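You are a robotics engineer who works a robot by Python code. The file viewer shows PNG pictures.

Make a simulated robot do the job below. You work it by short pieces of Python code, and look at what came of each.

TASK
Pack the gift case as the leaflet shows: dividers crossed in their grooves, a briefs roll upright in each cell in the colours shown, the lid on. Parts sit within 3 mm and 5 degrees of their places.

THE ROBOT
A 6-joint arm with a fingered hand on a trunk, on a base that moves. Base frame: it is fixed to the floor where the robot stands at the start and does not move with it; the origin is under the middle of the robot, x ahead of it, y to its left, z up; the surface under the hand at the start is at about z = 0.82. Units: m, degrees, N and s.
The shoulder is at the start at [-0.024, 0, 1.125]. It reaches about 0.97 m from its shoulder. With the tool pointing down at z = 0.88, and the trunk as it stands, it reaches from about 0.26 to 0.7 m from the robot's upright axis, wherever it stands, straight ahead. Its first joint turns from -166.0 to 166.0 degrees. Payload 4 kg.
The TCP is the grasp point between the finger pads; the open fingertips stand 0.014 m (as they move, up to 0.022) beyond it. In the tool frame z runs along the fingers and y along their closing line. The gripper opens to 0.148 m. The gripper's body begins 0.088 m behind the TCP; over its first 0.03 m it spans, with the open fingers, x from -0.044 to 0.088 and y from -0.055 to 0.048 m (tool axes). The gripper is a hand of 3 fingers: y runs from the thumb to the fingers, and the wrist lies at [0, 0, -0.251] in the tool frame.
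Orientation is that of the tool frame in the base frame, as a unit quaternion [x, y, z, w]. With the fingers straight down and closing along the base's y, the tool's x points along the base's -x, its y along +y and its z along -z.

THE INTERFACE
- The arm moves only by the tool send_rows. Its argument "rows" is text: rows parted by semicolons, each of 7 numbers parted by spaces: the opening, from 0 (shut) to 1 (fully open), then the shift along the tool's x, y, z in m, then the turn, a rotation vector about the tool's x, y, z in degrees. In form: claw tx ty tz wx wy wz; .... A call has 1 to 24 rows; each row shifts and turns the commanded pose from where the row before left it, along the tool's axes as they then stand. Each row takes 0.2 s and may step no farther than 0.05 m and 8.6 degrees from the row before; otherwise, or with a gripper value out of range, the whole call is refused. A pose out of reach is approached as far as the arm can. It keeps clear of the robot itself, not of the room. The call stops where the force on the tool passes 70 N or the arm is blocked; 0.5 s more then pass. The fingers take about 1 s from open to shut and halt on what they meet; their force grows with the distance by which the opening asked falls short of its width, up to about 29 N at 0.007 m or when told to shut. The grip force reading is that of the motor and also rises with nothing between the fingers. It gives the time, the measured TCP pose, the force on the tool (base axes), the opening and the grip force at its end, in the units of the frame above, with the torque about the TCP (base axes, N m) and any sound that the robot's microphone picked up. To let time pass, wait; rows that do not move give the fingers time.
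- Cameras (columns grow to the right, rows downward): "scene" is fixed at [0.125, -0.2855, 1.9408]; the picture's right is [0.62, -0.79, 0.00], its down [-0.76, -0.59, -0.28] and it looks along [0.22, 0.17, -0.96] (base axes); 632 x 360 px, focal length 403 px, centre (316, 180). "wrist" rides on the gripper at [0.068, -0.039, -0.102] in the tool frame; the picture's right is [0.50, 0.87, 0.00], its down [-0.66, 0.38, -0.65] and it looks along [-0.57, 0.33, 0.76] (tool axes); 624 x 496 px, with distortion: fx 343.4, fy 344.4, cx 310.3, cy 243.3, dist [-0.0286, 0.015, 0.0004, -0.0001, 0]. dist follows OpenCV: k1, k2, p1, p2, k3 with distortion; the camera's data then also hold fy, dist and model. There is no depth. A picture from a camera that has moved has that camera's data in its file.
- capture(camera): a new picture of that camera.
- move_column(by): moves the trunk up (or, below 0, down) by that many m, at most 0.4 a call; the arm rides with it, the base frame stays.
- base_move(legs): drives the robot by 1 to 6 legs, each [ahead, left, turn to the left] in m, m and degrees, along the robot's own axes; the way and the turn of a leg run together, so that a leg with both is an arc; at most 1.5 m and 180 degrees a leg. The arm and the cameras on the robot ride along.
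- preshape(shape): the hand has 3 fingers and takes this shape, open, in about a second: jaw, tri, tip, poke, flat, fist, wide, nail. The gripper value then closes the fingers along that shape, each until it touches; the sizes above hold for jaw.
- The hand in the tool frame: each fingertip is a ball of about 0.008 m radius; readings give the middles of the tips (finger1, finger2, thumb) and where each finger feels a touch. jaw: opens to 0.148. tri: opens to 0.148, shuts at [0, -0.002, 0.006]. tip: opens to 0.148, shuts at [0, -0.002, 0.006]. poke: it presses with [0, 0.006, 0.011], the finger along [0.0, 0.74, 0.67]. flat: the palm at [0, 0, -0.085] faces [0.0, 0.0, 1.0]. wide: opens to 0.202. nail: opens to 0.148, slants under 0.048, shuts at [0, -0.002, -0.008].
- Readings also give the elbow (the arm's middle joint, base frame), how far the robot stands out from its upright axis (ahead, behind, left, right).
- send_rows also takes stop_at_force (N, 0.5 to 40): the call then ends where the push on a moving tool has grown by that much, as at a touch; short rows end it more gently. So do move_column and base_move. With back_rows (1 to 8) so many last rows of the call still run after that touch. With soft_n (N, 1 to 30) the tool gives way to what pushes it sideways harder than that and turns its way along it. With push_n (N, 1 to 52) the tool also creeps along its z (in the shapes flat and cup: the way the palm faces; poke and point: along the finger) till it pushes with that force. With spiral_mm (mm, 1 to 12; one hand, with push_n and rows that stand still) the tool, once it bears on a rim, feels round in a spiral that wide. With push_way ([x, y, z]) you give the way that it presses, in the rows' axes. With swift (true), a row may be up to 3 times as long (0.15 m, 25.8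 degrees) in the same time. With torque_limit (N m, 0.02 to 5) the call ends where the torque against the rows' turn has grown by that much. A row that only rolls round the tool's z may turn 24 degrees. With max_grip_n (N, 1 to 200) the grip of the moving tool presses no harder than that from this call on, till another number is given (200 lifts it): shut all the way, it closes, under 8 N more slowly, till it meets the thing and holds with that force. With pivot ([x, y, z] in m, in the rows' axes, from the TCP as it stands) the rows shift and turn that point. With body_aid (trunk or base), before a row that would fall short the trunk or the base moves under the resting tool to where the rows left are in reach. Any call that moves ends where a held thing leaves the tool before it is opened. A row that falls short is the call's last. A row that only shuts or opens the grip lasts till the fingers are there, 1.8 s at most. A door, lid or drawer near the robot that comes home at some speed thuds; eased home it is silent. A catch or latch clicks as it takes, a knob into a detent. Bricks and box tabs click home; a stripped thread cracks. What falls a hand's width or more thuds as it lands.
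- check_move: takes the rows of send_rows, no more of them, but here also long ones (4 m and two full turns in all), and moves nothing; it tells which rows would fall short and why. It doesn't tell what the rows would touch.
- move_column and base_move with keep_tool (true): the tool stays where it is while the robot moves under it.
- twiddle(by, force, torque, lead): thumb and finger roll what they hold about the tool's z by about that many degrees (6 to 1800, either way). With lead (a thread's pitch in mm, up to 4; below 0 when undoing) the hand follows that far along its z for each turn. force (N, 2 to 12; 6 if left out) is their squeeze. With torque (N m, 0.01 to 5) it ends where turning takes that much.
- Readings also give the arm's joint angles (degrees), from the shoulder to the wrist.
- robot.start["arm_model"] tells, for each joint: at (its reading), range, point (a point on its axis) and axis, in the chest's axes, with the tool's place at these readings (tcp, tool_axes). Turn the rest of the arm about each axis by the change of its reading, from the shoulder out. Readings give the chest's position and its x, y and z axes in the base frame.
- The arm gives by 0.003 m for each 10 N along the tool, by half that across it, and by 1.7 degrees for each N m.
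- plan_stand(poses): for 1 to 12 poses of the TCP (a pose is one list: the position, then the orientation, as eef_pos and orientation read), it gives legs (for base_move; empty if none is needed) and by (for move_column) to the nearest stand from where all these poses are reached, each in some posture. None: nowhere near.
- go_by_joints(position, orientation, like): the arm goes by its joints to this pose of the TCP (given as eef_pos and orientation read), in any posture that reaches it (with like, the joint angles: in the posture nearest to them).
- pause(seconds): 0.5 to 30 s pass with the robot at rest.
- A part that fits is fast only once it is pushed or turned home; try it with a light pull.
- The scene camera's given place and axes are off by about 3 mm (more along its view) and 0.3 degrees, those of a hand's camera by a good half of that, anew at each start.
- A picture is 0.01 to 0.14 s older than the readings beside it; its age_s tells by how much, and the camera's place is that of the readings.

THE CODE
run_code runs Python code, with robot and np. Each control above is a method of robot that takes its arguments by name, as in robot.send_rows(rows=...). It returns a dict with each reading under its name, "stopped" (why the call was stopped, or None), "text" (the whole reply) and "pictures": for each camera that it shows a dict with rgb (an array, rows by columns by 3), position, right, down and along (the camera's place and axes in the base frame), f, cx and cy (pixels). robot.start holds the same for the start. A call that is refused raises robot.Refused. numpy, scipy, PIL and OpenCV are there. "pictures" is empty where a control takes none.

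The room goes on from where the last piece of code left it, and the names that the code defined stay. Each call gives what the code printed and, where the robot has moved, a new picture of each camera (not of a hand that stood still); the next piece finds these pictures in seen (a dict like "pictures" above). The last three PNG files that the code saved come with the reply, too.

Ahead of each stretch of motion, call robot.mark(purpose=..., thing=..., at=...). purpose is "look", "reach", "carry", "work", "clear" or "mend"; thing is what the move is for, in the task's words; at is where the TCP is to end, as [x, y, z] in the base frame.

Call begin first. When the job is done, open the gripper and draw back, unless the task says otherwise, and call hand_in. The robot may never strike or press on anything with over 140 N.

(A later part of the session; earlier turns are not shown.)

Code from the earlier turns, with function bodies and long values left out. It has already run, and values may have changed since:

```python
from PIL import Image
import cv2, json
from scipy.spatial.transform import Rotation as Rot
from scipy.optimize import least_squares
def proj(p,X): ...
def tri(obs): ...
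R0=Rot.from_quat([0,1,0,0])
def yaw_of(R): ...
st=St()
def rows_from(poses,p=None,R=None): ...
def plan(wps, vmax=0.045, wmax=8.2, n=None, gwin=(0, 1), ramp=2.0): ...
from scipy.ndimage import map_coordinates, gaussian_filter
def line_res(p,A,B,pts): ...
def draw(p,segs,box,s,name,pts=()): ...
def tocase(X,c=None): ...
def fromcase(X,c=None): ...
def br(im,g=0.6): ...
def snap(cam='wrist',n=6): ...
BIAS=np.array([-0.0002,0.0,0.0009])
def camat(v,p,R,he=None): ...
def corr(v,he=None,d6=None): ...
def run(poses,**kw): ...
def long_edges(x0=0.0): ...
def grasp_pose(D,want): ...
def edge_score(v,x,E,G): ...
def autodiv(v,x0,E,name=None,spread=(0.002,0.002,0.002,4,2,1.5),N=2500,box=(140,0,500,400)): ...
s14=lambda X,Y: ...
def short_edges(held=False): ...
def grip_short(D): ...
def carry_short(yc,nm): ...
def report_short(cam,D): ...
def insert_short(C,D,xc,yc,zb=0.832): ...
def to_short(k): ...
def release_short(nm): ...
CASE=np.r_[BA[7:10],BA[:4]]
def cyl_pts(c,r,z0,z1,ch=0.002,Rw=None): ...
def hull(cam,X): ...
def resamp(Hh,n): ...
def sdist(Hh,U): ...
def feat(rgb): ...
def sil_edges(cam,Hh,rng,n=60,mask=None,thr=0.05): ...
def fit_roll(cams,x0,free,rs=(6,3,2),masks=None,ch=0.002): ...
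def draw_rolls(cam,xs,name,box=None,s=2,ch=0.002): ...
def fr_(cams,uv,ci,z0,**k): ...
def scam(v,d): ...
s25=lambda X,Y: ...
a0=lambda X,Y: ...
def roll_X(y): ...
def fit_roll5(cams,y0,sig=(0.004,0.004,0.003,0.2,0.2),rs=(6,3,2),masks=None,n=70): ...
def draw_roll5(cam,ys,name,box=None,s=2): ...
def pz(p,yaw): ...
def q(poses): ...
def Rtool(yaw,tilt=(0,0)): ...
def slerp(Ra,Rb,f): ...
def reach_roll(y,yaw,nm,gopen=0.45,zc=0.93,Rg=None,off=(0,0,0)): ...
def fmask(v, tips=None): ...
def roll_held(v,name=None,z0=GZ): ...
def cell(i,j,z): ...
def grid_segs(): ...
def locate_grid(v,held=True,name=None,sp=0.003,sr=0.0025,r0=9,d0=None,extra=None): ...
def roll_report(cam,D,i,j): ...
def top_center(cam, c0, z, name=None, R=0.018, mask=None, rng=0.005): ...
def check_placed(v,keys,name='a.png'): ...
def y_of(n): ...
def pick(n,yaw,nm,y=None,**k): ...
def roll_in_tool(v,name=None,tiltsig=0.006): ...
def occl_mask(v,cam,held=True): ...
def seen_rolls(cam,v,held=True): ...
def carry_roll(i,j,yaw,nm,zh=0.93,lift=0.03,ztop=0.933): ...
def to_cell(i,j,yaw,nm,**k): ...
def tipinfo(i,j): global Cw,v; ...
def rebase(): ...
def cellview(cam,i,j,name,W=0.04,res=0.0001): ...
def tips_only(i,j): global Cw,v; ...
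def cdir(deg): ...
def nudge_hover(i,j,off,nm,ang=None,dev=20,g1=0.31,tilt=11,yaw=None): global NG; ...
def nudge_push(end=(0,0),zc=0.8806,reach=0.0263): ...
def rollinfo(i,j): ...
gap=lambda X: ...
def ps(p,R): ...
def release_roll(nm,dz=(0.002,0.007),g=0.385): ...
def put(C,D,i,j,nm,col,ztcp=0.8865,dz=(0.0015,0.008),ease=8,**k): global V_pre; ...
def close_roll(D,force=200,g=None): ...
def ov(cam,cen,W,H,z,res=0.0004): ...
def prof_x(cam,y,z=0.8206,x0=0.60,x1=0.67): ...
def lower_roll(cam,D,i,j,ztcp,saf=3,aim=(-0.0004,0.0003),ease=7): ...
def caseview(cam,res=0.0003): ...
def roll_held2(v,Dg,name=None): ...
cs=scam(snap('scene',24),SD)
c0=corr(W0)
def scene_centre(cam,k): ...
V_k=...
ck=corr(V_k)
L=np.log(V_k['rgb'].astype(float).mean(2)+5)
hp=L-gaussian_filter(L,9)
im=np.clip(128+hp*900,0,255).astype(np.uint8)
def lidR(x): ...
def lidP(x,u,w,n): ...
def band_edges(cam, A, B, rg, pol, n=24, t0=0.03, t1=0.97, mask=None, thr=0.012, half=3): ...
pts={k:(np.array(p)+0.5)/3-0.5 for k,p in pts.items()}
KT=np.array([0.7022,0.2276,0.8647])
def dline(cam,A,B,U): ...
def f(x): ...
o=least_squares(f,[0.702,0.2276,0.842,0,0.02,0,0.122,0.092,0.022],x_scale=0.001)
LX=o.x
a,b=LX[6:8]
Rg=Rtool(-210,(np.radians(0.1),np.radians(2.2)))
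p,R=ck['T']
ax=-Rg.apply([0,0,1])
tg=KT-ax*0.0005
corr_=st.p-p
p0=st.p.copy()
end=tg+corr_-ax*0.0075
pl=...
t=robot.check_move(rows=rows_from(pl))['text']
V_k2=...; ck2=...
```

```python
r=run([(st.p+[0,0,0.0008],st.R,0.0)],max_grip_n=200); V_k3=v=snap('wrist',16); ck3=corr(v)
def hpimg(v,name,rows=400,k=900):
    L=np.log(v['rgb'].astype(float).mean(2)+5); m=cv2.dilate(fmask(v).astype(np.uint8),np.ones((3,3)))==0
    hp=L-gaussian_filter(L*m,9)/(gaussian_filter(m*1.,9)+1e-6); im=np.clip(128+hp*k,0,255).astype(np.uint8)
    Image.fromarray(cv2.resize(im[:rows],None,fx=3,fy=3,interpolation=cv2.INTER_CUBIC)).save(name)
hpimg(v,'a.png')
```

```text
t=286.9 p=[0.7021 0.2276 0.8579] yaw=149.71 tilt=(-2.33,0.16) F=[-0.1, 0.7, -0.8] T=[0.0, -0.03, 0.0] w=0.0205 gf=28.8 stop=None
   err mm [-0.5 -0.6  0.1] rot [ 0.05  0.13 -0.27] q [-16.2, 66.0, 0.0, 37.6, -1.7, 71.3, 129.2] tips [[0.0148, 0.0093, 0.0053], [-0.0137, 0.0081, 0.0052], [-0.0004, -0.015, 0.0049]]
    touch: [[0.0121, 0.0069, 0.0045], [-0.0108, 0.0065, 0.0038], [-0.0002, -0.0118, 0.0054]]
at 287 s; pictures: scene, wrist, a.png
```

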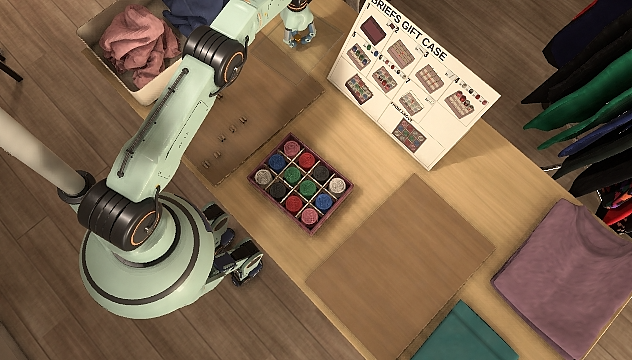

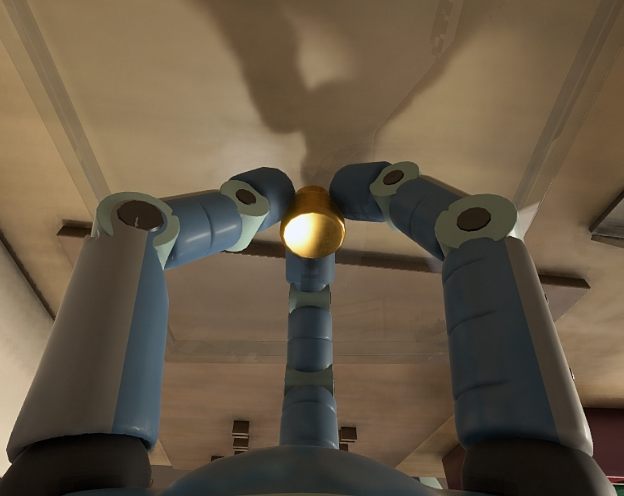

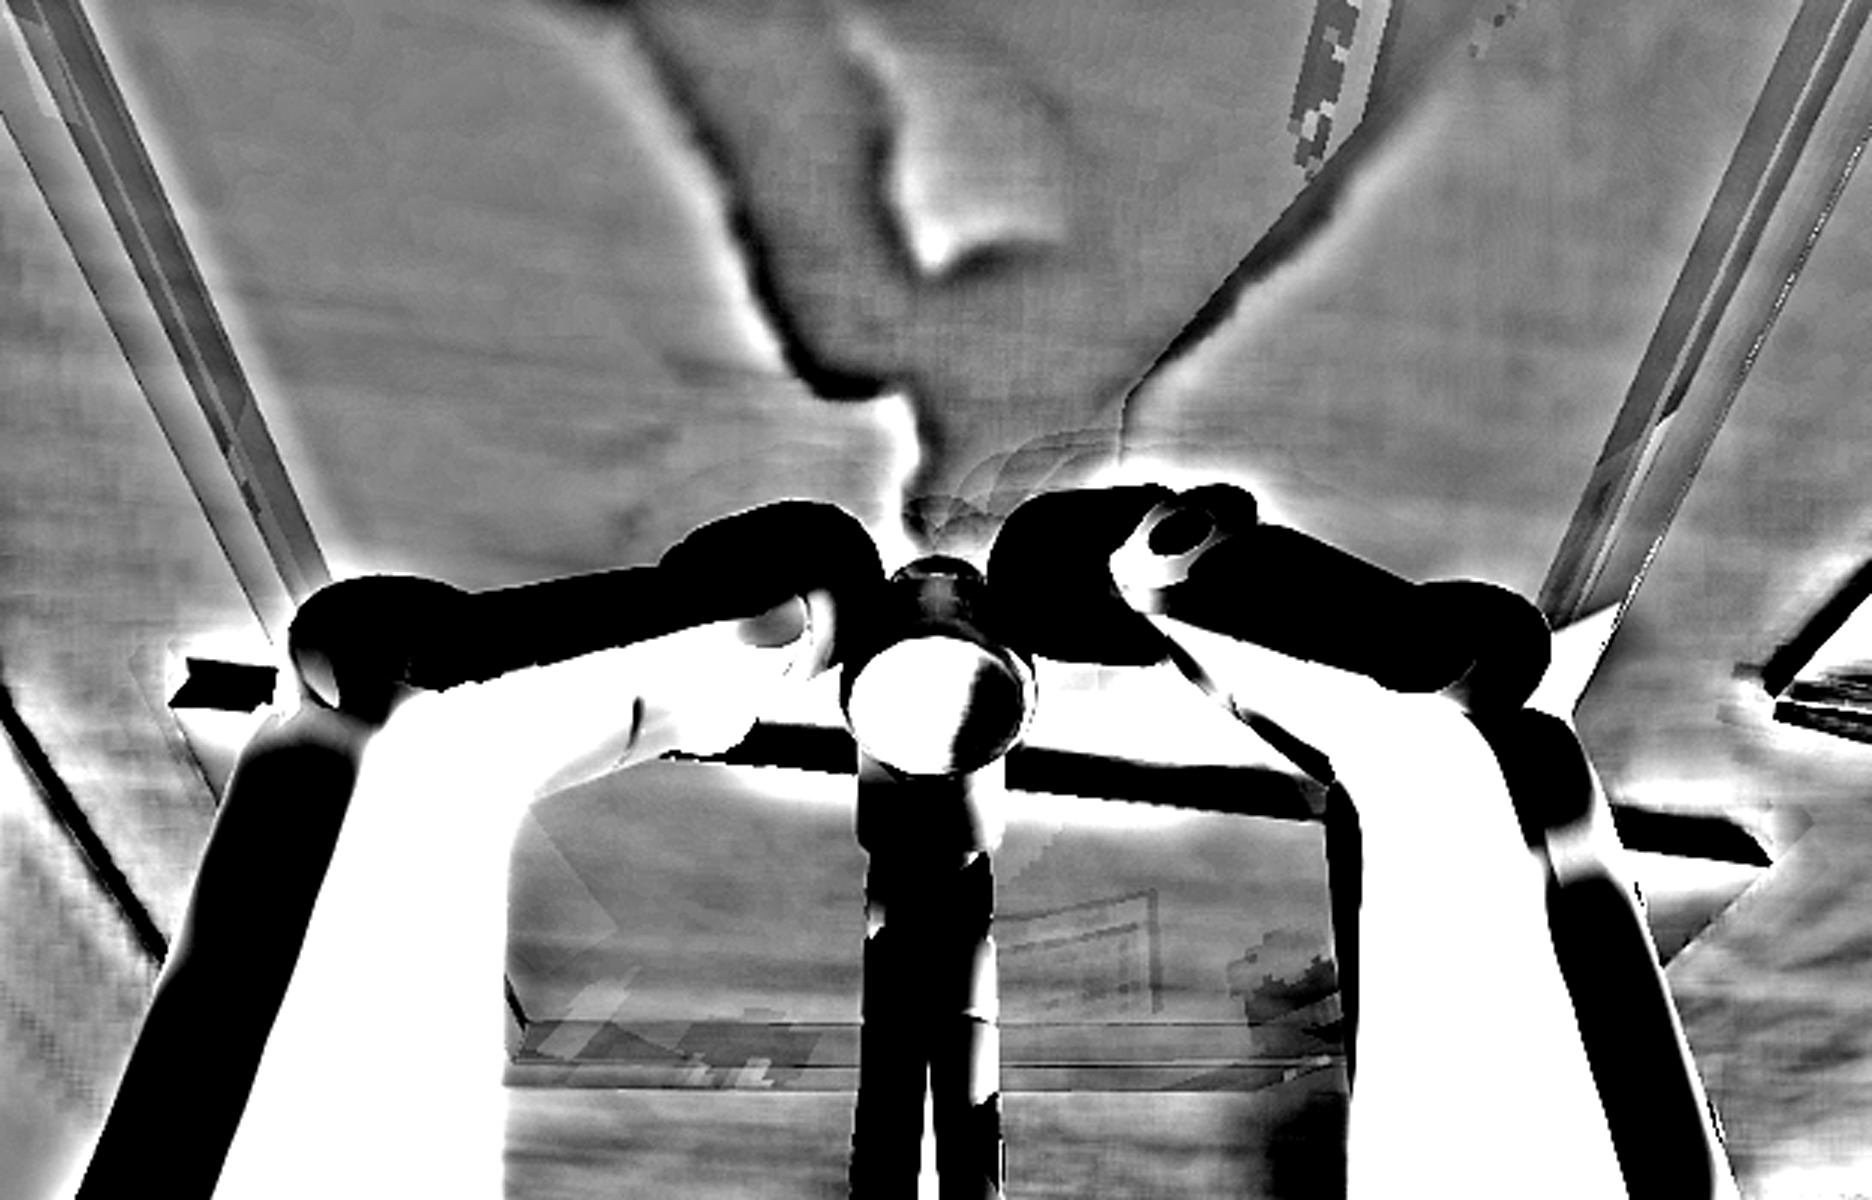

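```python
def hmask(v,d=7): return cv2.dilate(fmask(v).astype(np.uint8),np.ones((d,d)))>0
def lid_lines(x,S):
    a,b,ai,bi,h=S; out=[]
    for (A_,B_,n_,pol) in ((a,b,0,-1),(ai,bi,-h,1)):
        P=lambda u,w:lidP(x,u,w,n_)
        out+=[(P(-A_,B_),P(A_*0.8,B_),pol),(P(-A_,-B_),P(A_*0.8,-B_),pol),(P(-A_,-B_),P(-A_,B_),pol)]
    return out
cams=[(ck,hmask(V_k)),(ck2,hmask(V_k2))]
x=np.r_[0.7013,0.2274,0.8427,LX[3:6],0.1205,0.093,0.1175,0.09,0.014,np.zeros(6)]
def cam2(x): return [ck,corr(V_k2,None,x[11:17])]
for rg in (5,3,2,1.5):
    cc=cam2(x); E=[[band_edges(c_,A,B,rg,(x[:3],pol),n=40,mask=m_) for A,B,pol in lid_lines(x,x[6:11])] for c_,(_,m_) in zip(cc,cams)]
    def f(x):
        cc=cam2(x); res=[line_res(c_,A,B,e)/0.4 for c_,Ec in zip(cc,E) for (A,B,pol),e in zip(lid_lines(x,x[6:11]),Ec)]
        kt=lidP(x,0,0,0.022); S=x[6:11]
        return np.concatenate(res+[(proj(cc[0],kt)-(311.3,181.6))/0.3,(proj(cc[1],kt)-(190+610/5-0.4,120+561/5-0.4))/0.3,[(x[2]-0.8427)/0.0004,(S[0]-S[1]-0.0283)/0.0003,(S[2]-S[3]-0.0283)/0.0003,(S[0]-S[2]-0.002)/0.002],x[11:14]/0.0005,x[14:17]/0.002])
    o=least_squares(f,x,loss='cauchy',x_scale=0.001); x=o.x
    print(rg,x[:3].round(4),np.degrees(x[3:6]).round(2),(x[6:11]*1000).round(1),(x[11:14]*1000).round(1),np.degrees(x[14:17]).round(2),[len(e) for Ec in E for e in Ec],np.median(np.abs(o.fun)).round(2))
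LX=x[:6].copy(); LS=x[6:11].copy(); print((np.sqrt(np.diag(np.linalg.inv(o.jac.T@o.jac)))*1000).round(2))
print('skirt bottom heights',[lidP(LX,u,w,-LS[4])[2].round(4) for u,w in((-0.05,-0.09),(-0.035,0.09),(LS[2],LS[3]),(LS[2],-LS[3]))])
draw(cam2(x)[1],[(A,B) for A,B,p_ in lid_lines(x,LS)],(0,0,624,400),3,'a.png',[q[1] for e in E[1] for q in e])
```

```text
5 [0.7013 0.2275 0.8428] [ 0.39  2.55 -0.59] [121.6  93.1 118.7  90.4  14.7] [-0.5 -0.  -0.6] [-0.01  0.02  0.01] [12, 13, 30, 18, 19, 30, 10, 10, 21, 12, 12, 19] 0.18
3 [0.7013 0.2275 0.8428] [ 0.38  2.55 -0.59] [121.6  93.1 118.7  90.4  14.7] [-0.5 -0.  -0.5] [-0.02  0.02 -0.  ] [12, 13, 30, 18, 19, 30, 10, 10, 21, 13, 13, 20] 0.24
2 [0.7013 0.2275 0.8428] [ 0.39  2.56 -0.59] [121.6  93.1 118.7  90.4  14.7] [-0.5 -0.  -0.6] [-0.02  0.02 -0.  ] [12, 13, 30, 18, 19, 30, 10, 8, 21, 13, 13, 19] 0.25
1.5 [0.7013 0.2275 0.8428] [ 0.38  2.56 -0.59] [121.6  93.1 118.7  90.4  14.7] [-0.6 -0.  -0.6] [-0.01  0.02 -0.02] [12, 13, 30, 18, 19, 30, 10, 10, 21, 13, 13, 19] 0.2
[0.31 0.05 0.41 0.87 0.94 0.64 0.35 0.27 0.46 0.31 0.32 0.21 0.1  0.11 1.23 0.91 1.25]
skirt bottom heights [np.float64(0.8297), np.float64(0.8302), np.float64(0.8233), np.float64(0.8222)]
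at 287 s; pictures: a.png
```

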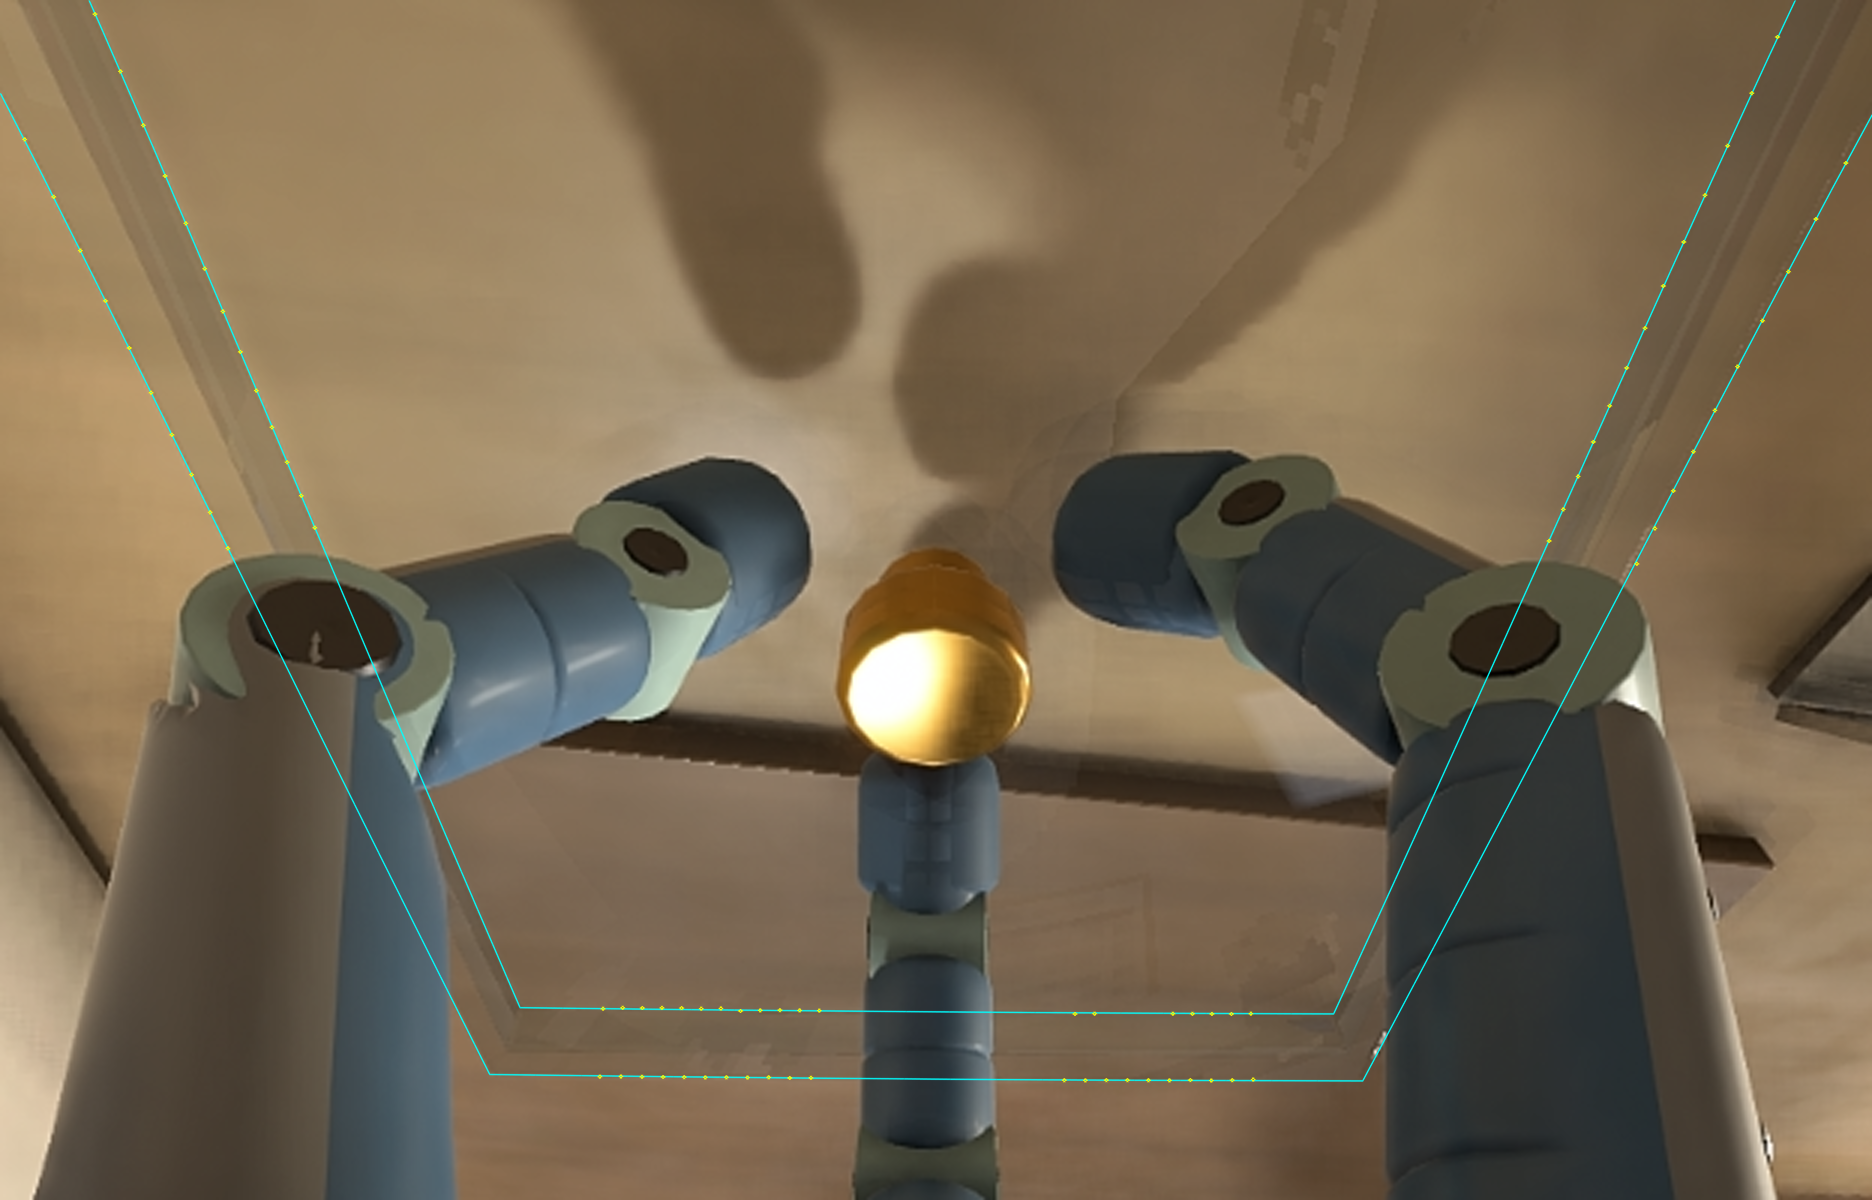

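```python
def lid_in_tool(v,x0,name=None,rs=(6,3,2,1.5),thr=0.008,use=None):
    cam=camat(v,np.zeros(3),R0); m=hmask(v); x=np.array(x0,float)
    for rg in rs:
        E=[band_edges(cam,A,B,rg,(x[:3],pol),n=50,mask=m,thr=thr) for A,B,pol in lid_lines(x,LS)]
        if use is not None: E=[e if k in use else [] for k,e in enumerate(E)]
        f=lambda x:np.concatenate([line_res(cam,A,B,e)/0.4 for (A,B,pol),e in zip(lid_lines(x,LS),E)]+[(x[:3]-x0[:3])/0.001,(x[3:]-x0[3:])/0.03])
        o=least_squares(f,x,loss='cauchy',x_scale=0.001); x=o.x
    print('lid in hand',(x[:3]*1000).round(1),np.degrees(x[3:]).round(2),[len(e) for e in E],'med',np.median(np.abs(o.fun)*0.4).round(2),'sd',(np.sqrt(np.diag(np.linalg.inv(o.jac.T@o.jac)))*1000).round(1))
    if name: draw(cam,[(A,B) for A,B,p_ in lid_lines(x,LS)],(0,0,624,400),3,name,[q[1] for e in E for q in e])
    return x
def lid_world(T,x): Q=T[1]*R0.inv(); return T[0]+Q.apply(x[:3]),Q*lidR(x)
p,R=ck2['T']; Q=R*R0.inv(); Rl=Q.inv()*lidR(LX); yz=Rl.as_euler('ZYX')[0]; rv=(Rl*Rot.from_euler('z',-yz)).as_rotvec()
xl0=np.r_[Q.inv().apply(LX[:3]-p),rv[:2],yz]; print(xl0[:3]*1000,np.degrees(xl0[3:]))
xl=lid_in_tool(V_k3,xl0)
Rgoal=Rot.from_euler('z',CASE[2]+90,degrees=True)
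def tool_for(org,Rw,x): Q=Rw*lidR(x).inv(); return org-Q.apply(x[:3]),Q*R0
tg,RT=tool_for(fromcase([0,0,0.9085]),Rgoal,xl); tg=tg-[0.0012,0,0.001]-BIAS; print(tg,yaw_of(RT),RT.apply([0,0,1]))
p_=st.p.copy(); Rlev=Rot.from_euler('z',-86,degrees=True)*RT
robot.mark(purpose='carry',thing='lid',at=[tg[0],tg[1],0.897])
pl=plan([(p_+[-0.001,0,0.022],slerp(st.R,Rlev,0.6),0),(np.array([0.655,0.225,0.912]),slerp(Rlev,RT,0.03),0),(np.array([0.50,0.15,0.929]),slerp(Rlev,RT,0.38),0),(np.array([tg[0]+0.014,tg[1]+0.035,0.929]),slerp(Rlev,RT,0.95),0),(tg,RT,0)],vmax=0.032,wmax=6.5,ramp=3)
t=robot.check_move(rows=rows_from(pl))['text']; print(len(pl),t)
for q,Q_,g in pl:
    o_,Rl_=lid_world((q,Q_),xl); Cs=np.array([o_+Rl_.apply([u*0.122,w*0.093,-0.016]) for u in(-1,1) for w in(-1,1)])
    pp=np.vstack([a_+np.linspace(0,1,20)[:,None]*(b_-a_) for a_,b_ in((Cs[0],Cs[1]),(Cs[1],Cs[3]),(Cs[3],Cs[2]),(Cs[2],Cs[0]))])
    xf=0.668+0.133*(pp[:,1]-0.086)+0.424*(pp[:,2]-0.8206); dl=np.hypot(np.clip(xf-pp[:,0],0,9),np.clip(pp[:,1]-0.088,0,9)).min()
    print(q.round(3),'low %.3f leaflet %.3f ymax %.3f'%(Cs[:,2].min(),dl,Cs[:,1].max()))
```

```text
[ -0.0913   0.4535 -15.2407] [  -0.0613   -0.3301 -150.4634]
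lid in hand [ -1.1   0.4 -12.7] [   0.33   -0.68 -149.68] [16, 13, 23, 17, 18, 24] med 0.12 sd [0.4 0.2 0.1 1.5 1.5 1.2]
[ 0.342  -0.0721  0.9193] -123.54096002030299 [ 0.0017  0.013  -0.9999]
21 every row is in reach
fingertips at the last pose, as now bent (base frame): [[0.357, -0.065, 0.914], [0.34, -0.089, 0.914], [0.329, -0.064, 0.914]]
[0.703 0.228 0.863] low 0.829 leaflet 0.046 ymax 0.321
[0.702 0.228 0.878] low 0.846 leaflet 0.046 ymax 0.321
[0.687 0.227 0.898] low 0.868 leaflet 0.046 ymax 0.323
[0.66  0.225 0.911] low 0.882 leaflet 0.045 ymax 0.324
[0.631 0.22  0.917] low 0.888 leaflet 0.045 ymax 0.325
[0.602 0.21  0.921] low 0.892 leaflet 0.045 ymax 0.323
[0.575 0.198 0.925] low 0.895 leaflet 0.047 ymax 0.319
[0.549 0.183 0.927] low 0.897 leaflet 0.053 ymax 0.313
[0.523 0.166 0.928] low 0.898 leaflet 0.062 ymax 0.305
[0.499 0.149 0.929] low 0.899 leaflet 0.076 ymax 0.293
[0.477 0.13  0.929] low 0.898 leaflet 0.092 ymax 0.279
[0.457 0.111 0.929] low 0.898 leaflet 0.109 ymax 0.263
[0.439 0.091 0.929] low 0.897 leaflet 0.126 ymax 0.244
[0.422 0.069 0.929] low 0.897 leaflet 0.145 ymax 0.222
[0.405 0.046 0.929] low 0.897 leaflet 0.165 ymax 0.196
[0.389 0.021 0.929] low 0.896 leaflet 0.187 ymax 0.167
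[ 0.373 -0.005  0.929] low 0.896 leaflet 0.209 ymax 0.136
[ 0.359 -0.031  0.929] low 0.896 leaflet 0.230 ymax 0.103
[ 0.349 -0.054  0.926] low 0.892 leaflet 0.235 ymax 0.076
[ 0.344 -0.068  0.921] low 0.887 leaflet 0.233 ymax 0.060
[ 0.342 -0.072  0.919] low 0.891 leaflet 0.231 ymax 0.056
at 287 s; pictures: scene, wrist
```

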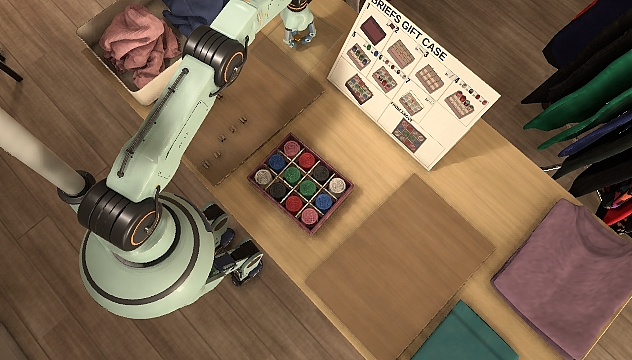

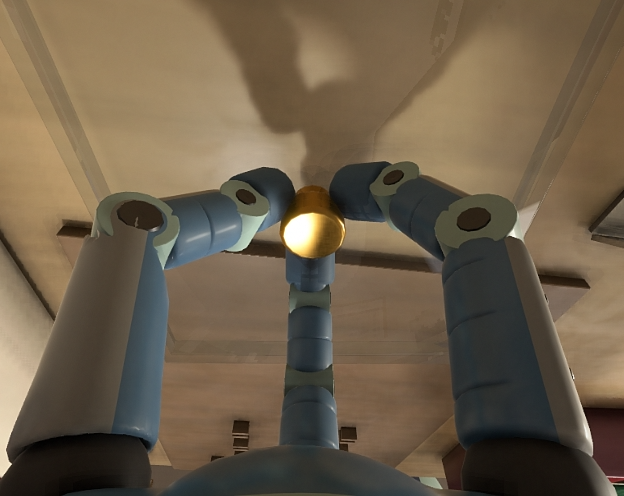

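```python
pl2=[]
for k,(q,Q_,g) in enumerate(pl):
    dy=(yaw_of(Q_)-yaw_of(RT)+180)%360-180; Rk=Rot.from_euler('z',dy,degrees=True)*RT
    if k<3: Rk=slerp(st.R,Rk,(0.15,0.55,0.9)[k])
    pl2.append((q,Rk,g))
print([round(min((lid_world((q,Q_),xl)[0]+lid_world((q,Q_),xl)[1].apply([u*0.122,w*0.093,-0.016]))[2] for u in(-1,1) for w in(-1,1)),3) for q,Q_,g in pl2])
t=robot.check_move(rows=rows_from(pl2))['text']; print(t)
if 'every row is in reach' in t:
    r=run(pl2); V_l=v=snap('wrist',16); hpimg(v,'b.png',k=500)
```

```text
[np.float64(0.829), np.float64(0.846), np.float64(0.868), np.float64(0.882), np.float64(0.888), np.float64(0.893), np.float64(0.896), np.float64(0.898), np.float64(0.9), np.float64(0.9), np.float64(0.9), np.float64(0.9), np.float64(0.9), np.float64(0.9), np.float64(0.9), np.float64(0.9), np.float64(0.9), np.float64(0.9), np.float64(0.897), np.float64(0.892), np.float64(0.891)]
every row is in reach
fingertips at the last pose, as now bent (base frame): [[0.357, -0.065, 0.914], [0.34, -0.089, 0.914], [0.329, -0.064, 0.914]]
t=292.2 p=[ 0.3406 -0.073   0.9198] yaw=-123.44 tilt=(0.12,0.98) F=[-0.2, -0.3, -2.5] T=[0.01, -0.01, -0.03] w=0.0205 gf=28.9 stop=None
   err mm [-1.4 -0.9  0.5] rot [ 0.23 -0.03  0.1 ] q [24.4, 16.3, 0.0, 127.8, 8.2, 29.7, -5.6] tips [[0.0151, 0.0083, 0.005], [-0.0135, 0.0085, 0.0043], [-0.0004, -0.015, 0.0049]]
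    touch: [[0.0116, 0.0067, 0.006], [-0.0106, 0.0063, 0.0041], [-0.0017, -0.0109, 0.0063]]
at 292 s; pictures: scene, wrist, b.png
```

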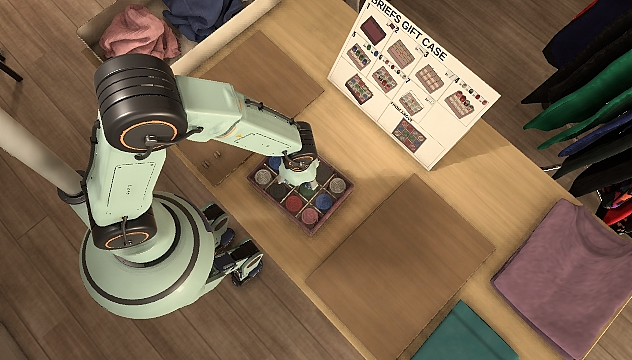

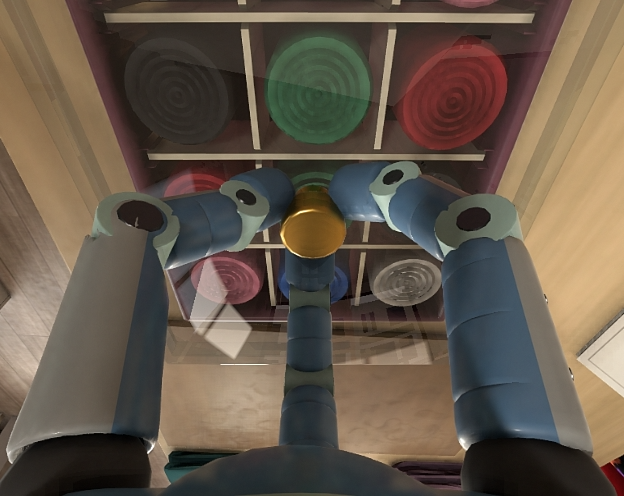

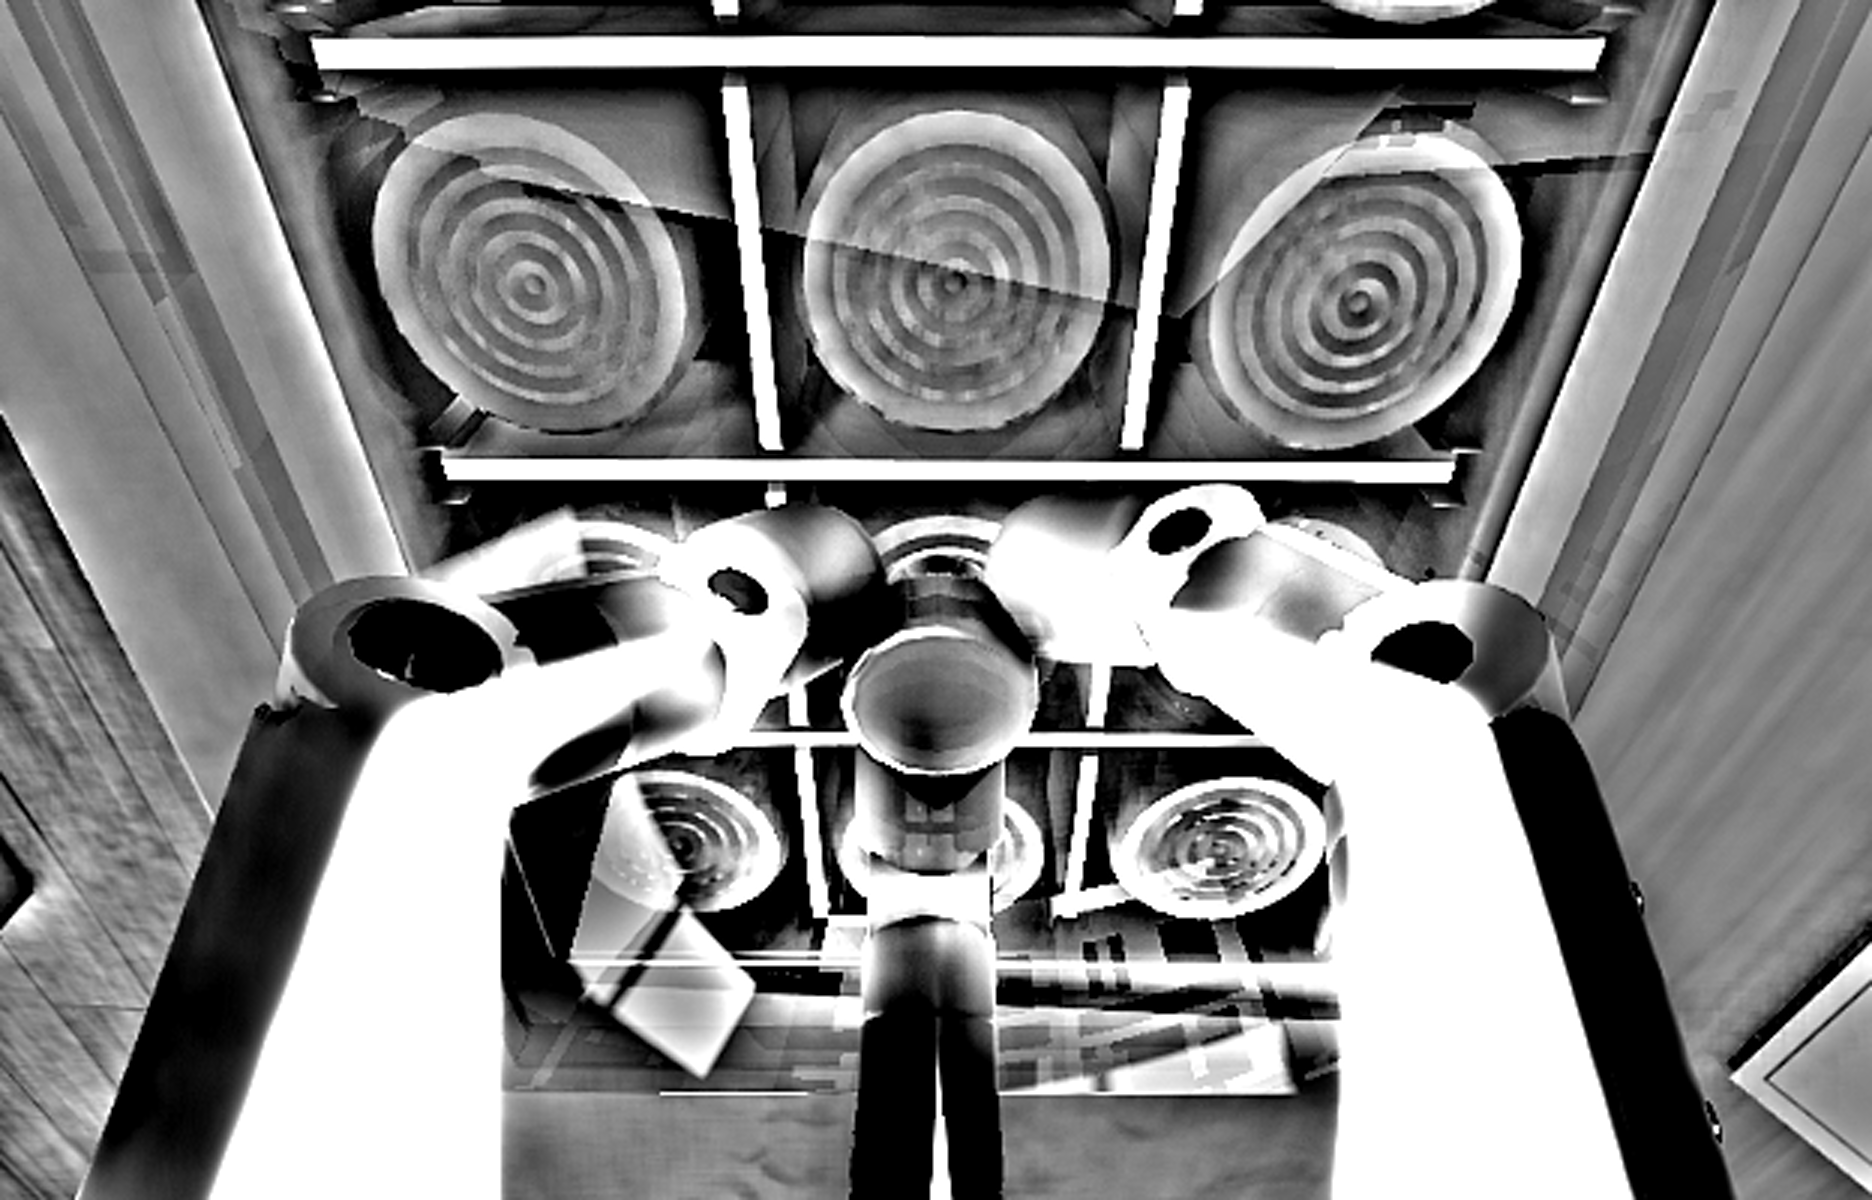

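```python
xl2=lid_in_tool(V_l,xl,name='a.png',rs=(3,2,1.5),use=(0,1,2,3,4))
Cl=locate_grid(V_l,held=False,name='b.png'); seen_rolls(Cl,V_l,False)
def lid_report(cam,x):
    o_,Rl=lid_world(cam['T'],x); rv=(Rl*Rgoal.inv()).as_rotvec(degrees=True)
    print('lid vs case mm',(tocase(o_)*1000).round(1),'rot',rv.round(2),'skirt bottoms',[(o_+Rl.apply([u*0.12,w*0.092,-0.0155]))[2].round(4) for u in(-1,1) for w in(-1,1)])
    return tocase(o_),rv
lid_report(Cl,xl2)
```

```text
lid in hand [ -2.6   0.6 -12.6] [  -0.     -1.1  -149.41] [16, 15, 21, 17, 18, 0] med 0.08 sd [0.3 0.2 0.  1.7 1.5 1.1]
dividers [[0.1, 0.6], [0.3, 0.5], [0.1, 0.1], [-0.0, 0.0], [-0.0, -0.1]] grid d [0.5 0.1 0.9] [ 0.01 -0.03  0.03] n 120 med 0.09 sd [0.12 0.16 0.11]
   (1, 0.5) red off [ 1.5 -1.4] score 0.61 slope [ 0.4  -0.31]
   (1, -1.5) white off [1.4 0.1] score 0.40 slope [ 0.4  -1.06]
   (0, -0.5) green off [-0.1  5.5] score 0.31 slope [ 0.01 -0.64]
   (0, 0.5) green off [1.  1.1] score 0.48 slope [ 0.02 -0.3 ]
   (-1, 0.5) dark off [-2.1  0.8] score 0.62 slope [-0.38 -0.3 ]
   (-1, -1.5) pink off [0.9 1.4] score 0.41 slope [-0.36 -1.05]
lid vs case mm [ -0.8   0.5 908.6] rot [-0.04  0.49  0.38] skirt bottoms [np.float64(0.8924), np.float64(0.894), np.float64(0.8921), np.float64(0.8937)]
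at 292 s; pictures: a.png, b.png
```

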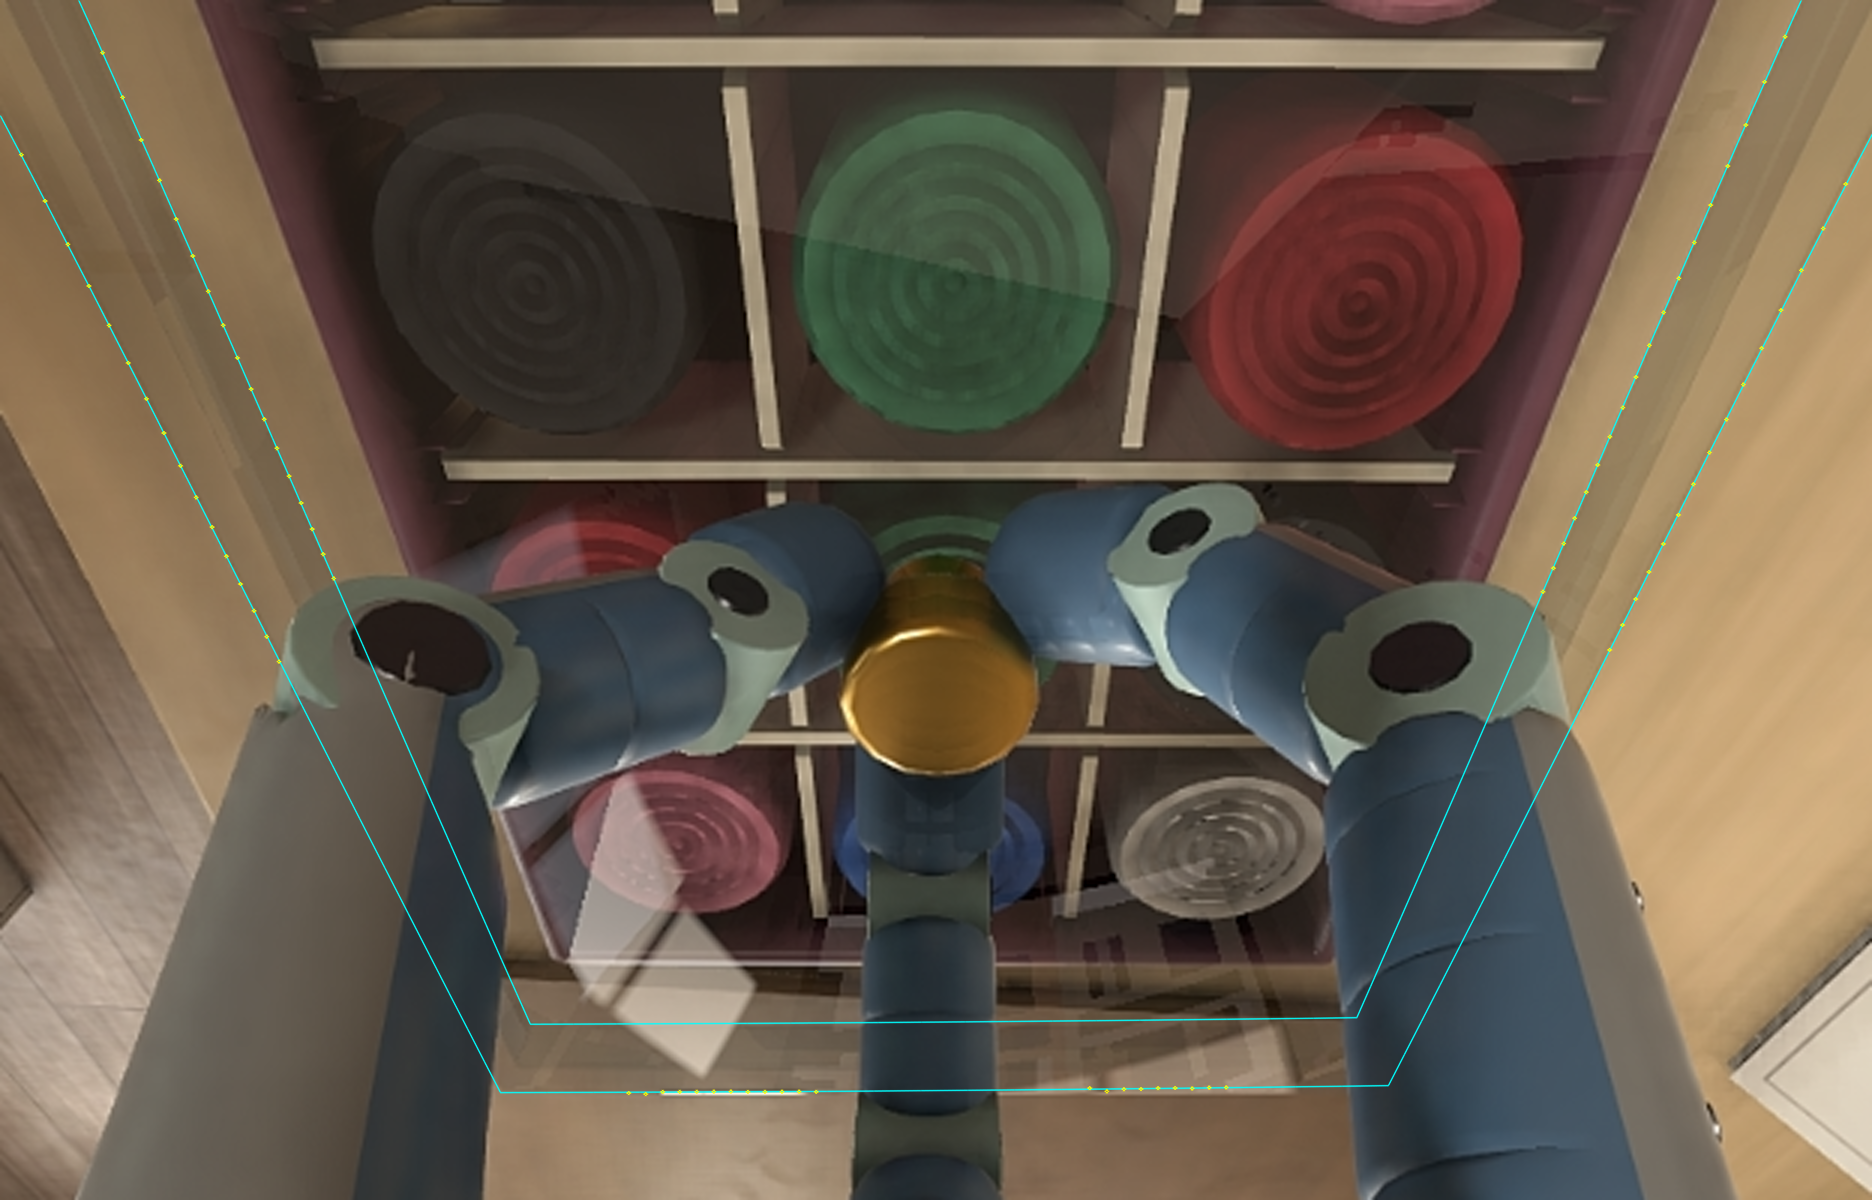

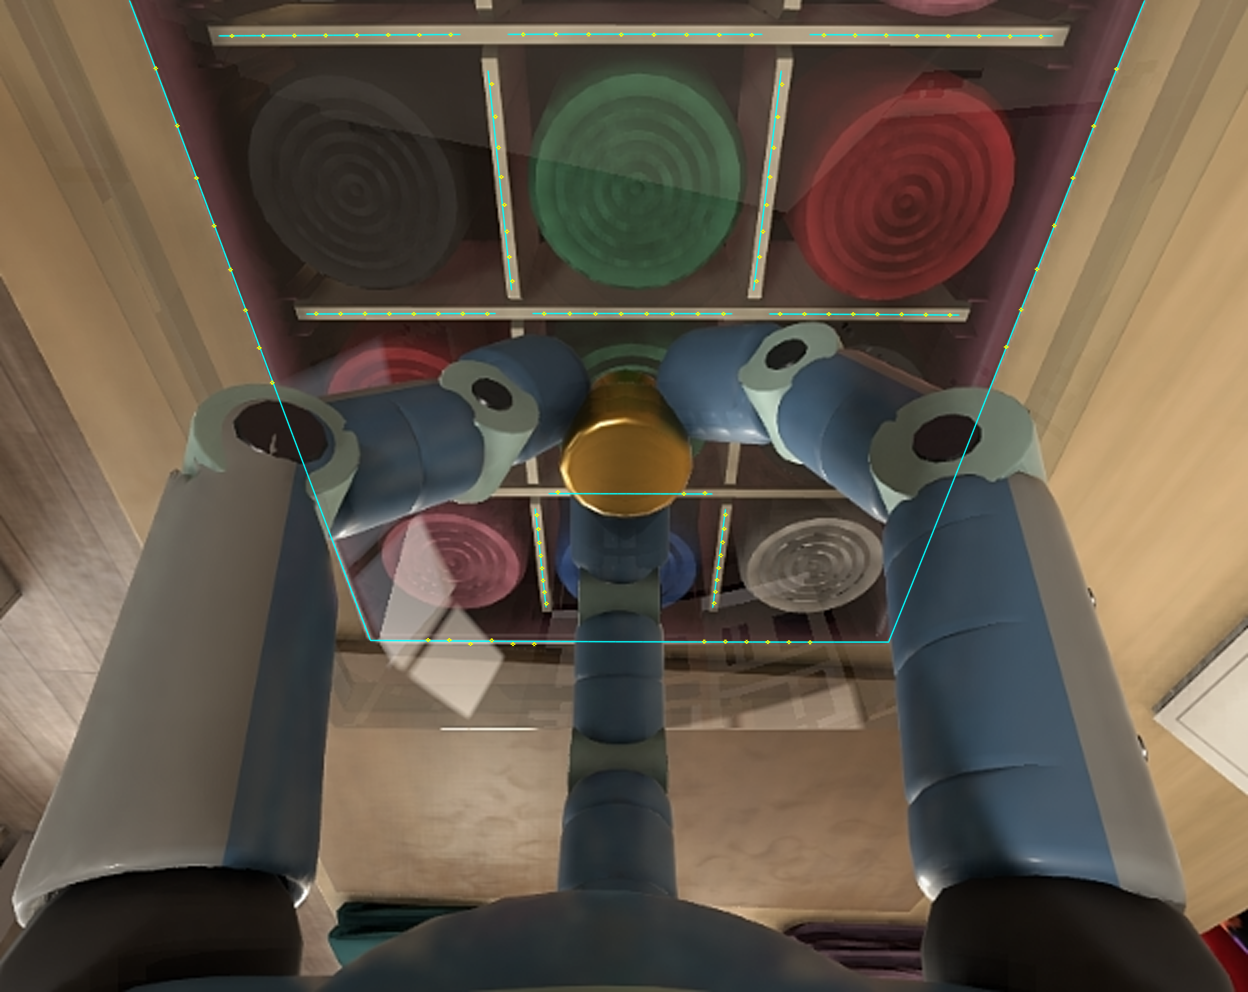

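```python
def far_edge(v,cols,y0,y1):
    L=np.log(v['rgb'].astype(float).mean(2)+5); out=[]
    for c in cols:
        pr=L[y0:y1,c-2:c+3].mean(1); s=np.arange(0,len(pr)-1,0.125); g=np.abs(np.gradient(gaussian_filter(np.interp(s,np.arange(len(pr)),pr),3)))
        pk=[k for k in range(1,len(g)-1) if g[k]>g[k-1] and g[k]>=g[k+1] and g[k]>0.35*g.max()]
        out.append((c,y0+s[pk[-1]]))
    return np.array(out)
FE=far_edge(V_l,[175,185,195,205,278,283,345,360,380,400,415,425],360,369); print(FE.round(2).tolist())
print(far_edge(V_k3,[175,185,195,205,278,283,345,360,380,400],359,368).round(2).tolist())
def knob_px(v):
    rgb=v['rgb'].astype(float); return rgb
Image.fromarray(np.hstack([cv2.resize(br(q['rgb'][195:270,270:355],0.8),None,fx=9,fy=9,interpolation=cv2.INTER_CUBIC) for q in (V_k3,V_l)])).save('a.png')
cam=camat(V_l,np.zeros(3),R0); m=hmask(V_l)
E=[band_edges(cam,A,B,1.5,(xl2[:3],pol),n=50,mask=m,thr=0.008) for A,B,pol in lid_lines(xl2,LS)]
k3=proj(camat(V_k3,np.zeros(3),R0),lidP(xl,0,0,0.022)); print('knob px by first fit',k3)
def f(x):
    Ls=lid_lines(x,LS); return np.concatenate([line_res(cam,*Ls[k][:2],E[k])/0.4 for k in (0,1,3,4)]+[dline(cam,*Ls[2][:2],FE)/0.4,(proj(cam,lidP(x,0,0,0.022))-k3)/0.5])
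o=least_squares(f,xl,loss='soft_l1',x_scale=0.001); xl3=o.x; print((xl3[:3]*1000).round(1),np.degrees(xl3[3:]).round(2),o.fun[-14:].round(1))
lid_report(Cl,xl3); lid_report(Cl,xl)
```

```text
[[175.0, 363.62], [185.0, 363.62], [195.0, 363.5], [205.0, 363.62], [278.0, 364.5], [283.0, 363.5], [345.0, 364.5], [360.0, 364.25], [380.0, 364.5], [400.0, 364.38], [415.0, 364.38], [425.0, 364.38]]
[[175.0, 361.88], [185.0, 362.5], [195.0, 362.5], [205.0, 362.5], [278.0, 363.5], [283.0, 364.62], [345.0, 363.5], [360.0, 363.38], [380.0, 363.5], [400.0, 363.5]]
knob px by first fit [312.1306 234.0062]
[ -1.1   0.5 -12.6] [   0.6    -0.82 -149.39] [-0.3 -0.1  0.4  0.3 -0.8  1.7 -0.4  0.3 -0.4 -0.1 -0.2 -0.2 -0.4  0.2]
lid vs case mm [ -1.7  -0.8 908.6] rot [-0.13 -0.16  0.39] skirt bottoms [np.float64(0.8936), np.float64(0.8931), np.float64(0.8931), np.float64(0.8925)]
lid vs case mm [ -1.7  -0.7 908.5] rot [ 0.13 -0.02  0.1 ] skirt bottoms [np.float64(0.8927), np.float64(0.8927), np.float64(0.8932), np.float64(0.8932)]
at 292 s; pictures: a.png
```

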